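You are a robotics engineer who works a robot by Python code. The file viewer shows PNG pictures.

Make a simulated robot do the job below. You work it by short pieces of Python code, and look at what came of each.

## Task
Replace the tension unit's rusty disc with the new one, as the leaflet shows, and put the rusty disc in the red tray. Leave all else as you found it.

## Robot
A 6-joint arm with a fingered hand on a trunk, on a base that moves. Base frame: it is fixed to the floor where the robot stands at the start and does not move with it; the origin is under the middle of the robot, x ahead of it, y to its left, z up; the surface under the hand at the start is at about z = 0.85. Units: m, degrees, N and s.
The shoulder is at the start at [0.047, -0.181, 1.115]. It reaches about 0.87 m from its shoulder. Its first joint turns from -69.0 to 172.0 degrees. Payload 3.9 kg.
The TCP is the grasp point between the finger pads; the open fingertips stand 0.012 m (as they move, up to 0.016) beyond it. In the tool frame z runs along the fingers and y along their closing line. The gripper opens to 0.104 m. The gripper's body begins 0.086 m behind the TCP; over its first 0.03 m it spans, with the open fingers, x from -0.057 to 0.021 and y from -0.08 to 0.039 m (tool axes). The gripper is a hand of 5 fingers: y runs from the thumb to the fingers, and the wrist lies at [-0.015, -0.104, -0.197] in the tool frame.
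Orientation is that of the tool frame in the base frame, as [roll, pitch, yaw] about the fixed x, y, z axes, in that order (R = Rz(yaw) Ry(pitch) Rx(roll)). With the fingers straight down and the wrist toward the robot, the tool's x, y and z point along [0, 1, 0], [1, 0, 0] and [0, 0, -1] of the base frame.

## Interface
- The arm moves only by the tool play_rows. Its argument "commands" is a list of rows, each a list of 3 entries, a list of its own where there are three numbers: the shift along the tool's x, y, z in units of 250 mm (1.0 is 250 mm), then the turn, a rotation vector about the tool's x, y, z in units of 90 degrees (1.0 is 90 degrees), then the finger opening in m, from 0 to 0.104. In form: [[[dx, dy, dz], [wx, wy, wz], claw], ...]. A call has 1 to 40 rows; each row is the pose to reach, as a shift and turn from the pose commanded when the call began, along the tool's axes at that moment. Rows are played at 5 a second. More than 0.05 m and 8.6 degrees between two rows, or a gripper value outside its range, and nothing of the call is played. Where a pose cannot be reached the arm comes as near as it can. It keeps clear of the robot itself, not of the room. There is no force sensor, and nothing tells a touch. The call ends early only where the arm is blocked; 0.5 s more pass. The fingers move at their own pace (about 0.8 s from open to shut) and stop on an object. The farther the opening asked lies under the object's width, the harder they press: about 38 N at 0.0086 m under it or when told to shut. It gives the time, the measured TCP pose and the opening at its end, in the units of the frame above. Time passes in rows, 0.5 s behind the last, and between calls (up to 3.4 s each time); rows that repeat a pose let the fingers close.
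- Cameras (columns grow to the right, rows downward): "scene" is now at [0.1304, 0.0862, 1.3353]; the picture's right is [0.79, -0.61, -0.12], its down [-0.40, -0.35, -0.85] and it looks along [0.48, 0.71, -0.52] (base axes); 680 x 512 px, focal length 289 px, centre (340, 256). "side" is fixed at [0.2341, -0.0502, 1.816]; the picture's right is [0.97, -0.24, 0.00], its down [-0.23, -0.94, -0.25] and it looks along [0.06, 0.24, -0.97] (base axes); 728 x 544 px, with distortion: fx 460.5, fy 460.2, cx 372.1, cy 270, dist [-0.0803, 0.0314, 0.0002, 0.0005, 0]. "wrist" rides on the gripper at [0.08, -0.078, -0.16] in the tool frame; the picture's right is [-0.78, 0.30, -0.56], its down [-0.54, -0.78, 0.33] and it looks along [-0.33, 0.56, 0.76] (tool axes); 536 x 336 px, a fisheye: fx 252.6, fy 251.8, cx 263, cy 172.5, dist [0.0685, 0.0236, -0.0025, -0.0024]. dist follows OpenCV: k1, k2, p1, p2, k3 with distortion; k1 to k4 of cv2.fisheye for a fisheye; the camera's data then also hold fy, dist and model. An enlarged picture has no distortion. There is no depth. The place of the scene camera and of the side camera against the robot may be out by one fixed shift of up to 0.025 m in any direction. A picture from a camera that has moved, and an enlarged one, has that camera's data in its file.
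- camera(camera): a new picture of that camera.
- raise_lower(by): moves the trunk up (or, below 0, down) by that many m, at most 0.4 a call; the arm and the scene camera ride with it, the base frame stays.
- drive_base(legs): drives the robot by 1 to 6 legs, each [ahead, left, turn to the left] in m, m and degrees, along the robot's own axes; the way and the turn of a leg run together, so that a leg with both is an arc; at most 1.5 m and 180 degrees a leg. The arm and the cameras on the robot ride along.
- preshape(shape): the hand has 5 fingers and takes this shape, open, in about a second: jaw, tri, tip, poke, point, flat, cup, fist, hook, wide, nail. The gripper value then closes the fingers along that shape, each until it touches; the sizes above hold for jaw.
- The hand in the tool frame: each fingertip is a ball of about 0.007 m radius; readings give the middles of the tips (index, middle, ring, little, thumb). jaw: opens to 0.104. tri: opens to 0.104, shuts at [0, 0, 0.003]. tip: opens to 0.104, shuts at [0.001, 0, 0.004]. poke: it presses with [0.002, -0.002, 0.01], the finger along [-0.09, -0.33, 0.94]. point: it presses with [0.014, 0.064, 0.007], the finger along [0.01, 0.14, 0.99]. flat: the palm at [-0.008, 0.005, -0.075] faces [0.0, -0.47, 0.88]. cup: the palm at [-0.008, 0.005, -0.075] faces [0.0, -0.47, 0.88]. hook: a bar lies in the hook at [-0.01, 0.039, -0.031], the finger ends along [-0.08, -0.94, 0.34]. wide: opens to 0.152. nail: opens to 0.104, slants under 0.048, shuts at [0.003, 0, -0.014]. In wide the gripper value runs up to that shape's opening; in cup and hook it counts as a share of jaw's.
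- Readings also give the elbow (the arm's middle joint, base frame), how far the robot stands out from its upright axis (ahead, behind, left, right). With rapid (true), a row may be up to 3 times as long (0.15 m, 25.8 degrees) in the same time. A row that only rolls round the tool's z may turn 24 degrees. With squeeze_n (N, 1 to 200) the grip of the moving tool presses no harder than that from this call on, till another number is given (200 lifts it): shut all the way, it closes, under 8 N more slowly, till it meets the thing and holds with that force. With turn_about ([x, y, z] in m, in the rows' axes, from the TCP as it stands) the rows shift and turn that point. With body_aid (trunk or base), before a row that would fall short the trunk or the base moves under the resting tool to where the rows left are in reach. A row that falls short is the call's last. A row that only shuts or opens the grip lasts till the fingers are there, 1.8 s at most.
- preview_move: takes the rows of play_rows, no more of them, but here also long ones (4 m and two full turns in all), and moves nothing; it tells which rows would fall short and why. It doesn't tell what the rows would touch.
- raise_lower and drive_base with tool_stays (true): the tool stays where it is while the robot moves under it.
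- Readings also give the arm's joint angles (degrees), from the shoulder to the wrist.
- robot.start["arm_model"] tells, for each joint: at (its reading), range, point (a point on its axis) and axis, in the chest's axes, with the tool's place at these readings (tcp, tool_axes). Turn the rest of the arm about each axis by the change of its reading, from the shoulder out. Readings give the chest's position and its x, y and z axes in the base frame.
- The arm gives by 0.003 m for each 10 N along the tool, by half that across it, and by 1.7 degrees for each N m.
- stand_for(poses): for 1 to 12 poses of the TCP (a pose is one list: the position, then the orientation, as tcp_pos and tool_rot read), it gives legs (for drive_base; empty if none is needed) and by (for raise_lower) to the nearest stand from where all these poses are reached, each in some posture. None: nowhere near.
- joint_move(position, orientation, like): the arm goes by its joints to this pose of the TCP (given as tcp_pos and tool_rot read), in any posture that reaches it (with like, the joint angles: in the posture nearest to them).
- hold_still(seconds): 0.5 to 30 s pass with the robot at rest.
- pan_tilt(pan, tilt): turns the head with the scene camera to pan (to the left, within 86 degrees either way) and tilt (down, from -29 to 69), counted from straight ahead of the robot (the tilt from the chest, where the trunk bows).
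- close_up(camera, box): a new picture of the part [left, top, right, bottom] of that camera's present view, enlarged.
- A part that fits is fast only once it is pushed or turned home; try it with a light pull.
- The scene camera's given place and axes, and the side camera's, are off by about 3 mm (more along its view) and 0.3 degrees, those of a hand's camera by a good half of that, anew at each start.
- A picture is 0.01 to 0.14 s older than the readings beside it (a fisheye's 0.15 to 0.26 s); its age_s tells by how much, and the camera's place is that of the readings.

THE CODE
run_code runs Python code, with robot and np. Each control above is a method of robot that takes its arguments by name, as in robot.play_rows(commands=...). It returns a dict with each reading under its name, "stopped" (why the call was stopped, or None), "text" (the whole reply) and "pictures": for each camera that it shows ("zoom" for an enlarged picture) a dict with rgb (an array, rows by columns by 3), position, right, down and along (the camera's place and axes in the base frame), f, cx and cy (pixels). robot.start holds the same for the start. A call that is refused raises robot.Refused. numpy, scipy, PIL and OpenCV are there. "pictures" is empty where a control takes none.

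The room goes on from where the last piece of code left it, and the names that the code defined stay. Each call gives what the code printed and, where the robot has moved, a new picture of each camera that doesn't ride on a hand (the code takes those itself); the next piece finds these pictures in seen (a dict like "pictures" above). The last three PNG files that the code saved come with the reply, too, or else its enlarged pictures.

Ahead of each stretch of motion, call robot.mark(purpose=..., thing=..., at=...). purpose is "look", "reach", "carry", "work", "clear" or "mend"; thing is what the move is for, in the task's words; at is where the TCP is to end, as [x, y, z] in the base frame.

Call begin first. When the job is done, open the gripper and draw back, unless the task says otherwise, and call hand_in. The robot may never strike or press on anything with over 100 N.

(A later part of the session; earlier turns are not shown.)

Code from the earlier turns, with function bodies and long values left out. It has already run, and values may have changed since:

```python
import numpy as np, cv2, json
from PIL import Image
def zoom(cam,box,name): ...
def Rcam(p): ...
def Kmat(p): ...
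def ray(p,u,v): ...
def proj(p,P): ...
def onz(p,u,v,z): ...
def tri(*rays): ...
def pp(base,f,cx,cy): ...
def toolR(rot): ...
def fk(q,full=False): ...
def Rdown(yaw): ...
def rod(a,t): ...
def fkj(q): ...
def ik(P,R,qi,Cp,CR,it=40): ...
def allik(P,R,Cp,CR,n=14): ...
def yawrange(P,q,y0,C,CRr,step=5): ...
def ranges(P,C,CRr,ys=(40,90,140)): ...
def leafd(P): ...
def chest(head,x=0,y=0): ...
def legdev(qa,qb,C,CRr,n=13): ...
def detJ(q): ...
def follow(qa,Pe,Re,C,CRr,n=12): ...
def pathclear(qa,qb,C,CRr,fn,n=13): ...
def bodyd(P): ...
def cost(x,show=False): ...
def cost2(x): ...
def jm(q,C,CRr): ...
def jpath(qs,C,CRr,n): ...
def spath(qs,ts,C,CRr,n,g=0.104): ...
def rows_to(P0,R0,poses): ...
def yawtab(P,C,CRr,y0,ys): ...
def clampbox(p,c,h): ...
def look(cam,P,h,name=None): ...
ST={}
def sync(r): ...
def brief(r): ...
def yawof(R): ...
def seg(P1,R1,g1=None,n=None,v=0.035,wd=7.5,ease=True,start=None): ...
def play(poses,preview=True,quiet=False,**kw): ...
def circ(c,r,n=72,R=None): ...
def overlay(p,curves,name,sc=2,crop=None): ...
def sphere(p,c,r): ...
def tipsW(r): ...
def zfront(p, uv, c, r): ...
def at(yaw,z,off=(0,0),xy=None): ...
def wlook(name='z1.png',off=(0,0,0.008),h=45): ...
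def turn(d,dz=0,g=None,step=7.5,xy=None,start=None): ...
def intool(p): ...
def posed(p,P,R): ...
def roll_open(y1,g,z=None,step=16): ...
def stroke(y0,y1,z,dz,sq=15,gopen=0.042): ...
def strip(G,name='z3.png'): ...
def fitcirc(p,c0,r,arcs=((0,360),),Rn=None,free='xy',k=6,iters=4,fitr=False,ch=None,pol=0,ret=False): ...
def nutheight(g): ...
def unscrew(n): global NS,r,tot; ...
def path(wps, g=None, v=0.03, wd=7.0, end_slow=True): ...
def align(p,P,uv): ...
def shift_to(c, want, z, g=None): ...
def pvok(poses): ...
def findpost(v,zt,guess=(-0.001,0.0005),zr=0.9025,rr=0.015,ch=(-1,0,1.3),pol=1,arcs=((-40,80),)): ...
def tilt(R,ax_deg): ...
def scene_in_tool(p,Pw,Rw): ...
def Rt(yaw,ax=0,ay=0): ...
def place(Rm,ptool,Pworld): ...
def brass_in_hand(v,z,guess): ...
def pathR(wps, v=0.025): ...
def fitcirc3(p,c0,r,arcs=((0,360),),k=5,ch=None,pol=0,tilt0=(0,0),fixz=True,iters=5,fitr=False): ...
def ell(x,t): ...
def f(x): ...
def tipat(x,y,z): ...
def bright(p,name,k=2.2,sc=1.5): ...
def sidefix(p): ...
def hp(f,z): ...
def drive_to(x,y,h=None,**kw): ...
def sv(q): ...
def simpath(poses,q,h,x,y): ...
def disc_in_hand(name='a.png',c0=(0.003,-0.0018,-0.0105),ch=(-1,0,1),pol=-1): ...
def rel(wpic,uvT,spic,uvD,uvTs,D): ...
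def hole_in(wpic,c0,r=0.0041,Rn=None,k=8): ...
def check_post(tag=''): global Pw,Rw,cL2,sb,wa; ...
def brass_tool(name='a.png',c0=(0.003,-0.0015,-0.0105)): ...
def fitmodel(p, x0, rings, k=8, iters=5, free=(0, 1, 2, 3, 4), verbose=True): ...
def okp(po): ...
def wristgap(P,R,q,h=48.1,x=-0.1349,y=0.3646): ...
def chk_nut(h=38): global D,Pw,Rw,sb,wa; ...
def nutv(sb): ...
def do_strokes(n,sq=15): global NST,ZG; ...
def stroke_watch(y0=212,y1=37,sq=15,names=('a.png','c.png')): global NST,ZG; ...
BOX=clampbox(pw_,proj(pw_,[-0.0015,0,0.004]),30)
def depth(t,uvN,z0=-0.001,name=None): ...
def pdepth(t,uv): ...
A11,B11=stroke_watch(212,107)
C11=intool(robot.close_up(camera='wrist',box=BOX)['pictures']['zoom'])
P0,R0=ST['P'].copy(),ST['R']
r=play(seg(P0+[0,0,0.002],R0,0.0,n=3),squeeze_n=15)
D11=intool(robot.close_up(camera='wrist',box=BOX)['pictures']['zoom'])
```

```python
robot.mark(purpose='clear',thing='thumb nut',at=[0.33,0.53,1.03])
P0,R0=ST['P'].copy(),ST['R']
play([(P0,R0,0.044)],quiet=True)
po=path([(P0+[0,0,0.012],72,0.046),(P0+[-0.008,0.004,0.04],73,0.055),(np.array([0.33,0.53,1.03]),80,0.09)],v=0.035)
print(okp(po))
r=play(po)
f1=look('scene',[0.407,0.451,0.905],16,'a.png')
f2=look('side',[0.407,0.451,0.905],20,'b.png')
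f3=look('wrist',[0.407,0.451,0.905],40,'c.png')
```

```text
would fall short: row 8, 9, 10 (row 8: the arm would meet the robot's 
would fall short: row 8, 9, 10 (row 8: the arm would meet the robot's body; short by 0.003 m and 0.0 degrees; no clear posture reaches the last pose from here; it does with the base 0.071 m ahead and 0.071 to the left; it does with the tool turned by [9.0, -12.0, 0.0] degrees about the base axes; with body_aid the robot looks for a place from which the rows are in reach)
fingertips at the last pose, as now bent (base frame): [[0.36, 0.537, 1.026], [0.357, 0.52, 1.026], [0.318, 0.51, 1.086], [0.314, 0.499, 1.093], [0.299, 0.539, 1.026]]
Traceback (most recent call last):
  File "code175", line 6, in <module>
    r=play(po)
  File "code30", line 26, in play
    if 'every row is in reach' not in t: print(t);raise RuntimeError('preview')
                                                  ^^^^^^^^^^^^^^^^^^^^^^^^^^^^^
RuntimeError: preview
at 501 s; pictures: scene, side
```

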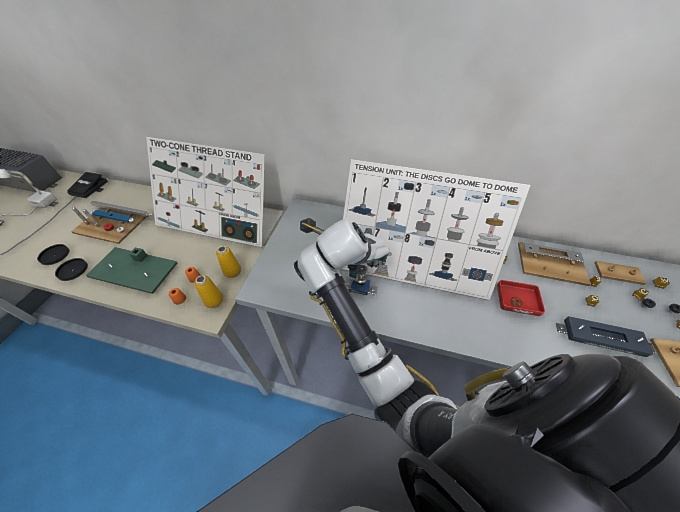

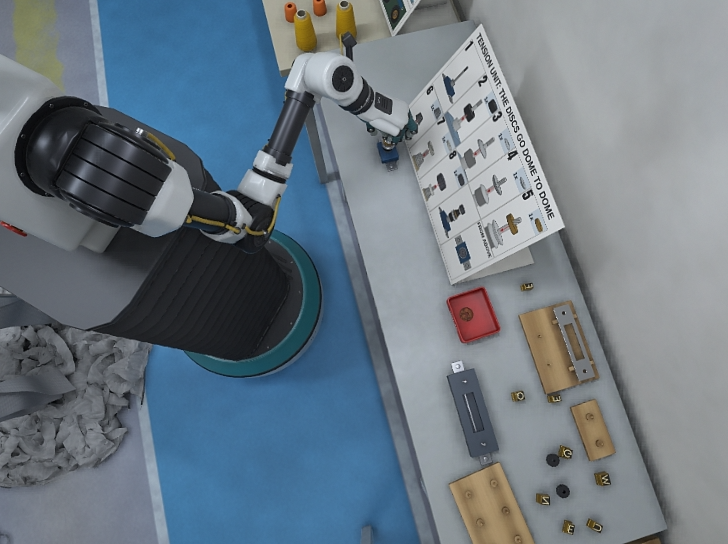

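```python
for tgt_,psi in [([0.37,0.44,1.05],85),([0.385,0.45,1.05],80),([0.38,0.40,1.04],80),([0.40,0.45,1.05],75)]:
    po=path([(P0+[0,0,0.012],72,0.046),(P0+[-0.004,0.0,0.04],73,0.055),(np.array(tgt_),psi,0.09)],v=0.035)
    s_=okp(po);sp=simpath(po,np.array(ST['r']['joint angles']),48.1,-0.1349,0.3646);print(tgt_,psi,s_,sp)
    if s_=='OK' and sp[1]<12: break
else: raise RuntimeError('none')
robot.mark(purpose='clear',thing='thumb nut',at=tgt_)
r=play(po)
f1=look('scene',[0.407,0.451,0.905],16,'a.png')
f2=look('side',[0.407,0.451,0.905],20,'b.png')
f3=look('wrist',[0.407,0.451,0.905],40,'c.png')
```

```text
[0.37, 0.44, 1.05] 85 OK (np.float64(0.301), np.float64(5.4), np.float64(0.0), array([  14.,    5.,    0.,  125.,  -26., -112.,   37.]))
t 502.7 tcp [0.3707, 0.4449, 1.0503] rot [179.7, 0.2, 84.8] grip 0.092 stop None q [14.2, 3.2, 0.0, 124.5, -28.4, -111.9, 36.0] 
 tips [[0.0094, 0.052, 0.0037], [-0.0086, 0.0519, 0.0036], [-0.0255, -0.0076, -0.0564], [-0.0357, -0.009, -0.0623], [-0.0006, -0.0531, 0.0032]]
at 503 s; pictures: scene, side, a.png, b.png, c.png
```

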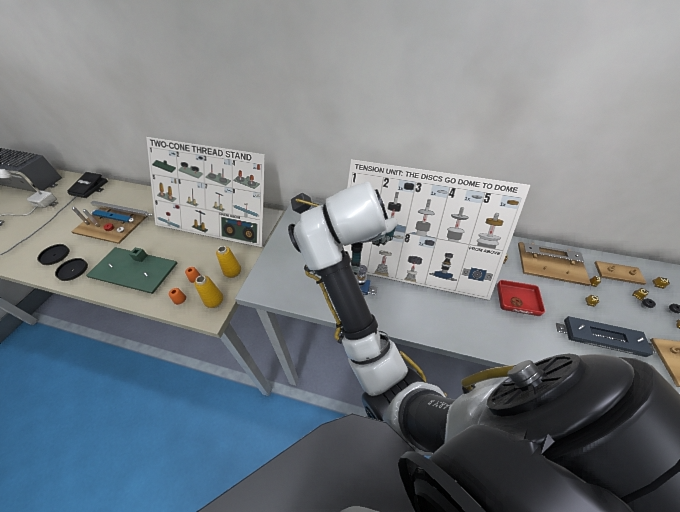

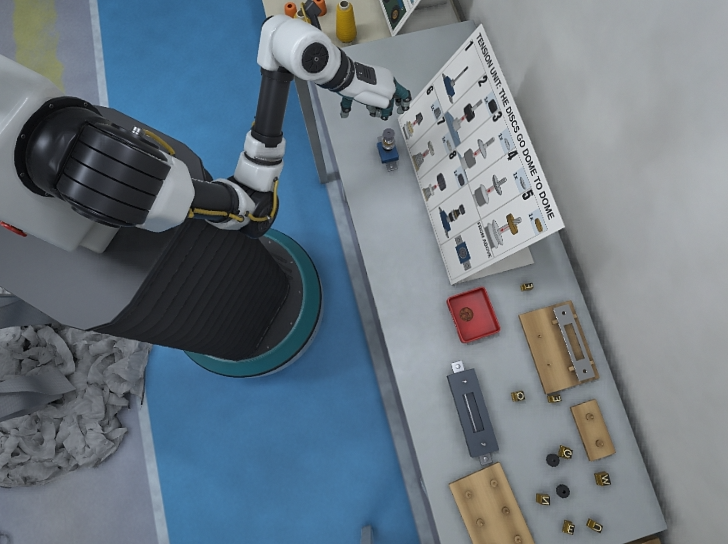

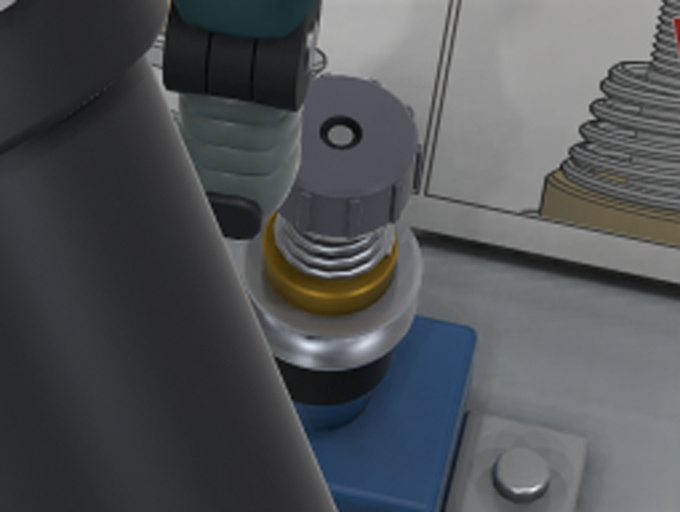

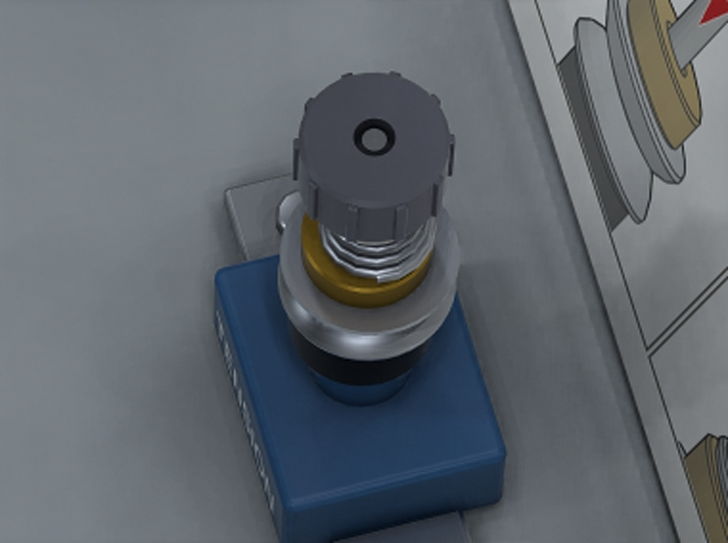

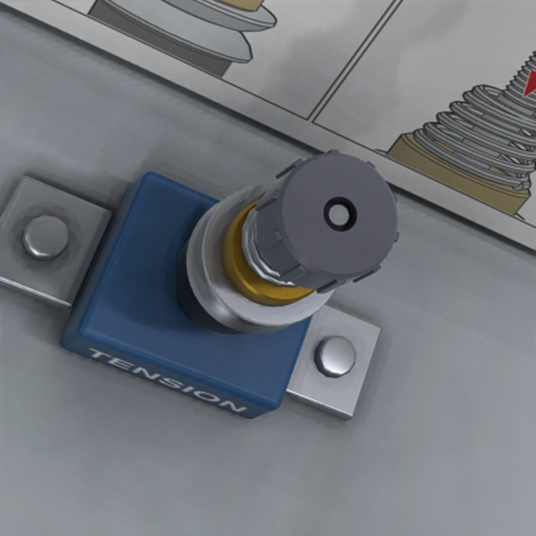

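```python
a0=robot.start['pictures']['side']['rgb'];a1_=robot.camera(camera='side')['pictures']['side']['rgb']
Image.fromarray(np.hstack([a0[:,250:700],a1_[:,250:700]])).resize((1350,816),Image.BICUBIC).save('a.png')
z=look('side',[0.487,0.042,0.86],40,'b.png')
z=look('scene',[0.5,0.32,1.0],80,'c.png')
```

```text
at 503 s; pictures: a.png, b.png, c.png
```

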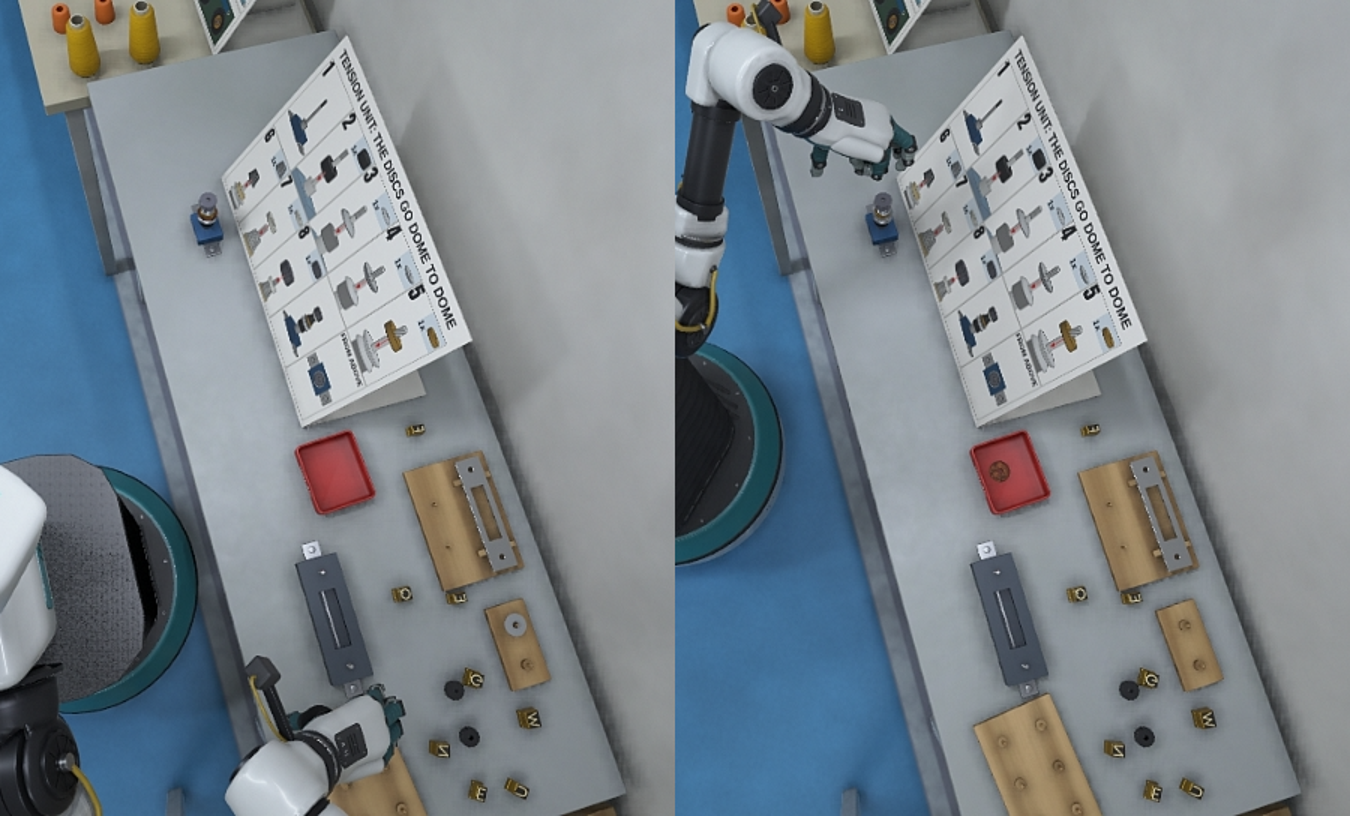

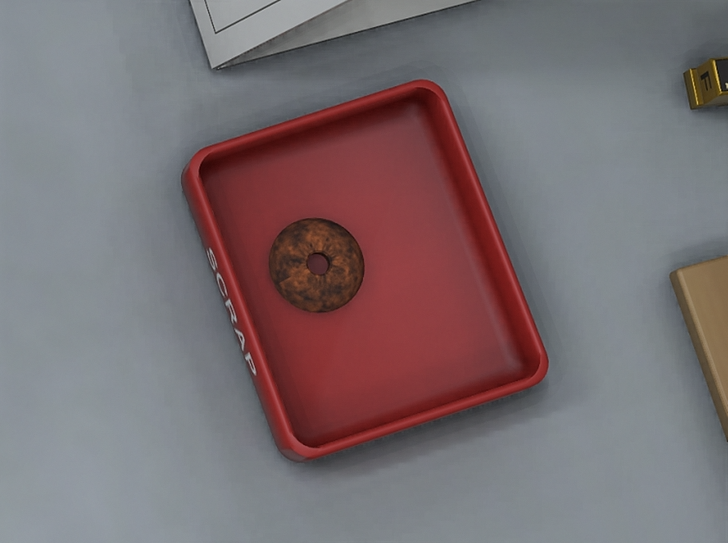

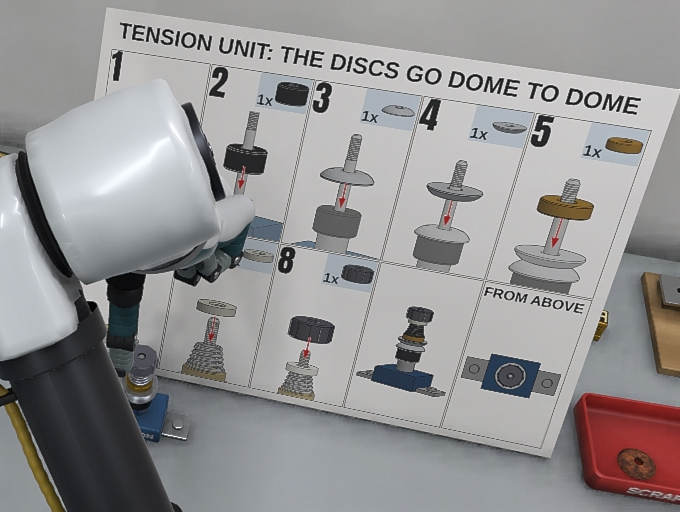

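Request:
hand_in()

```text
Handed in.
```

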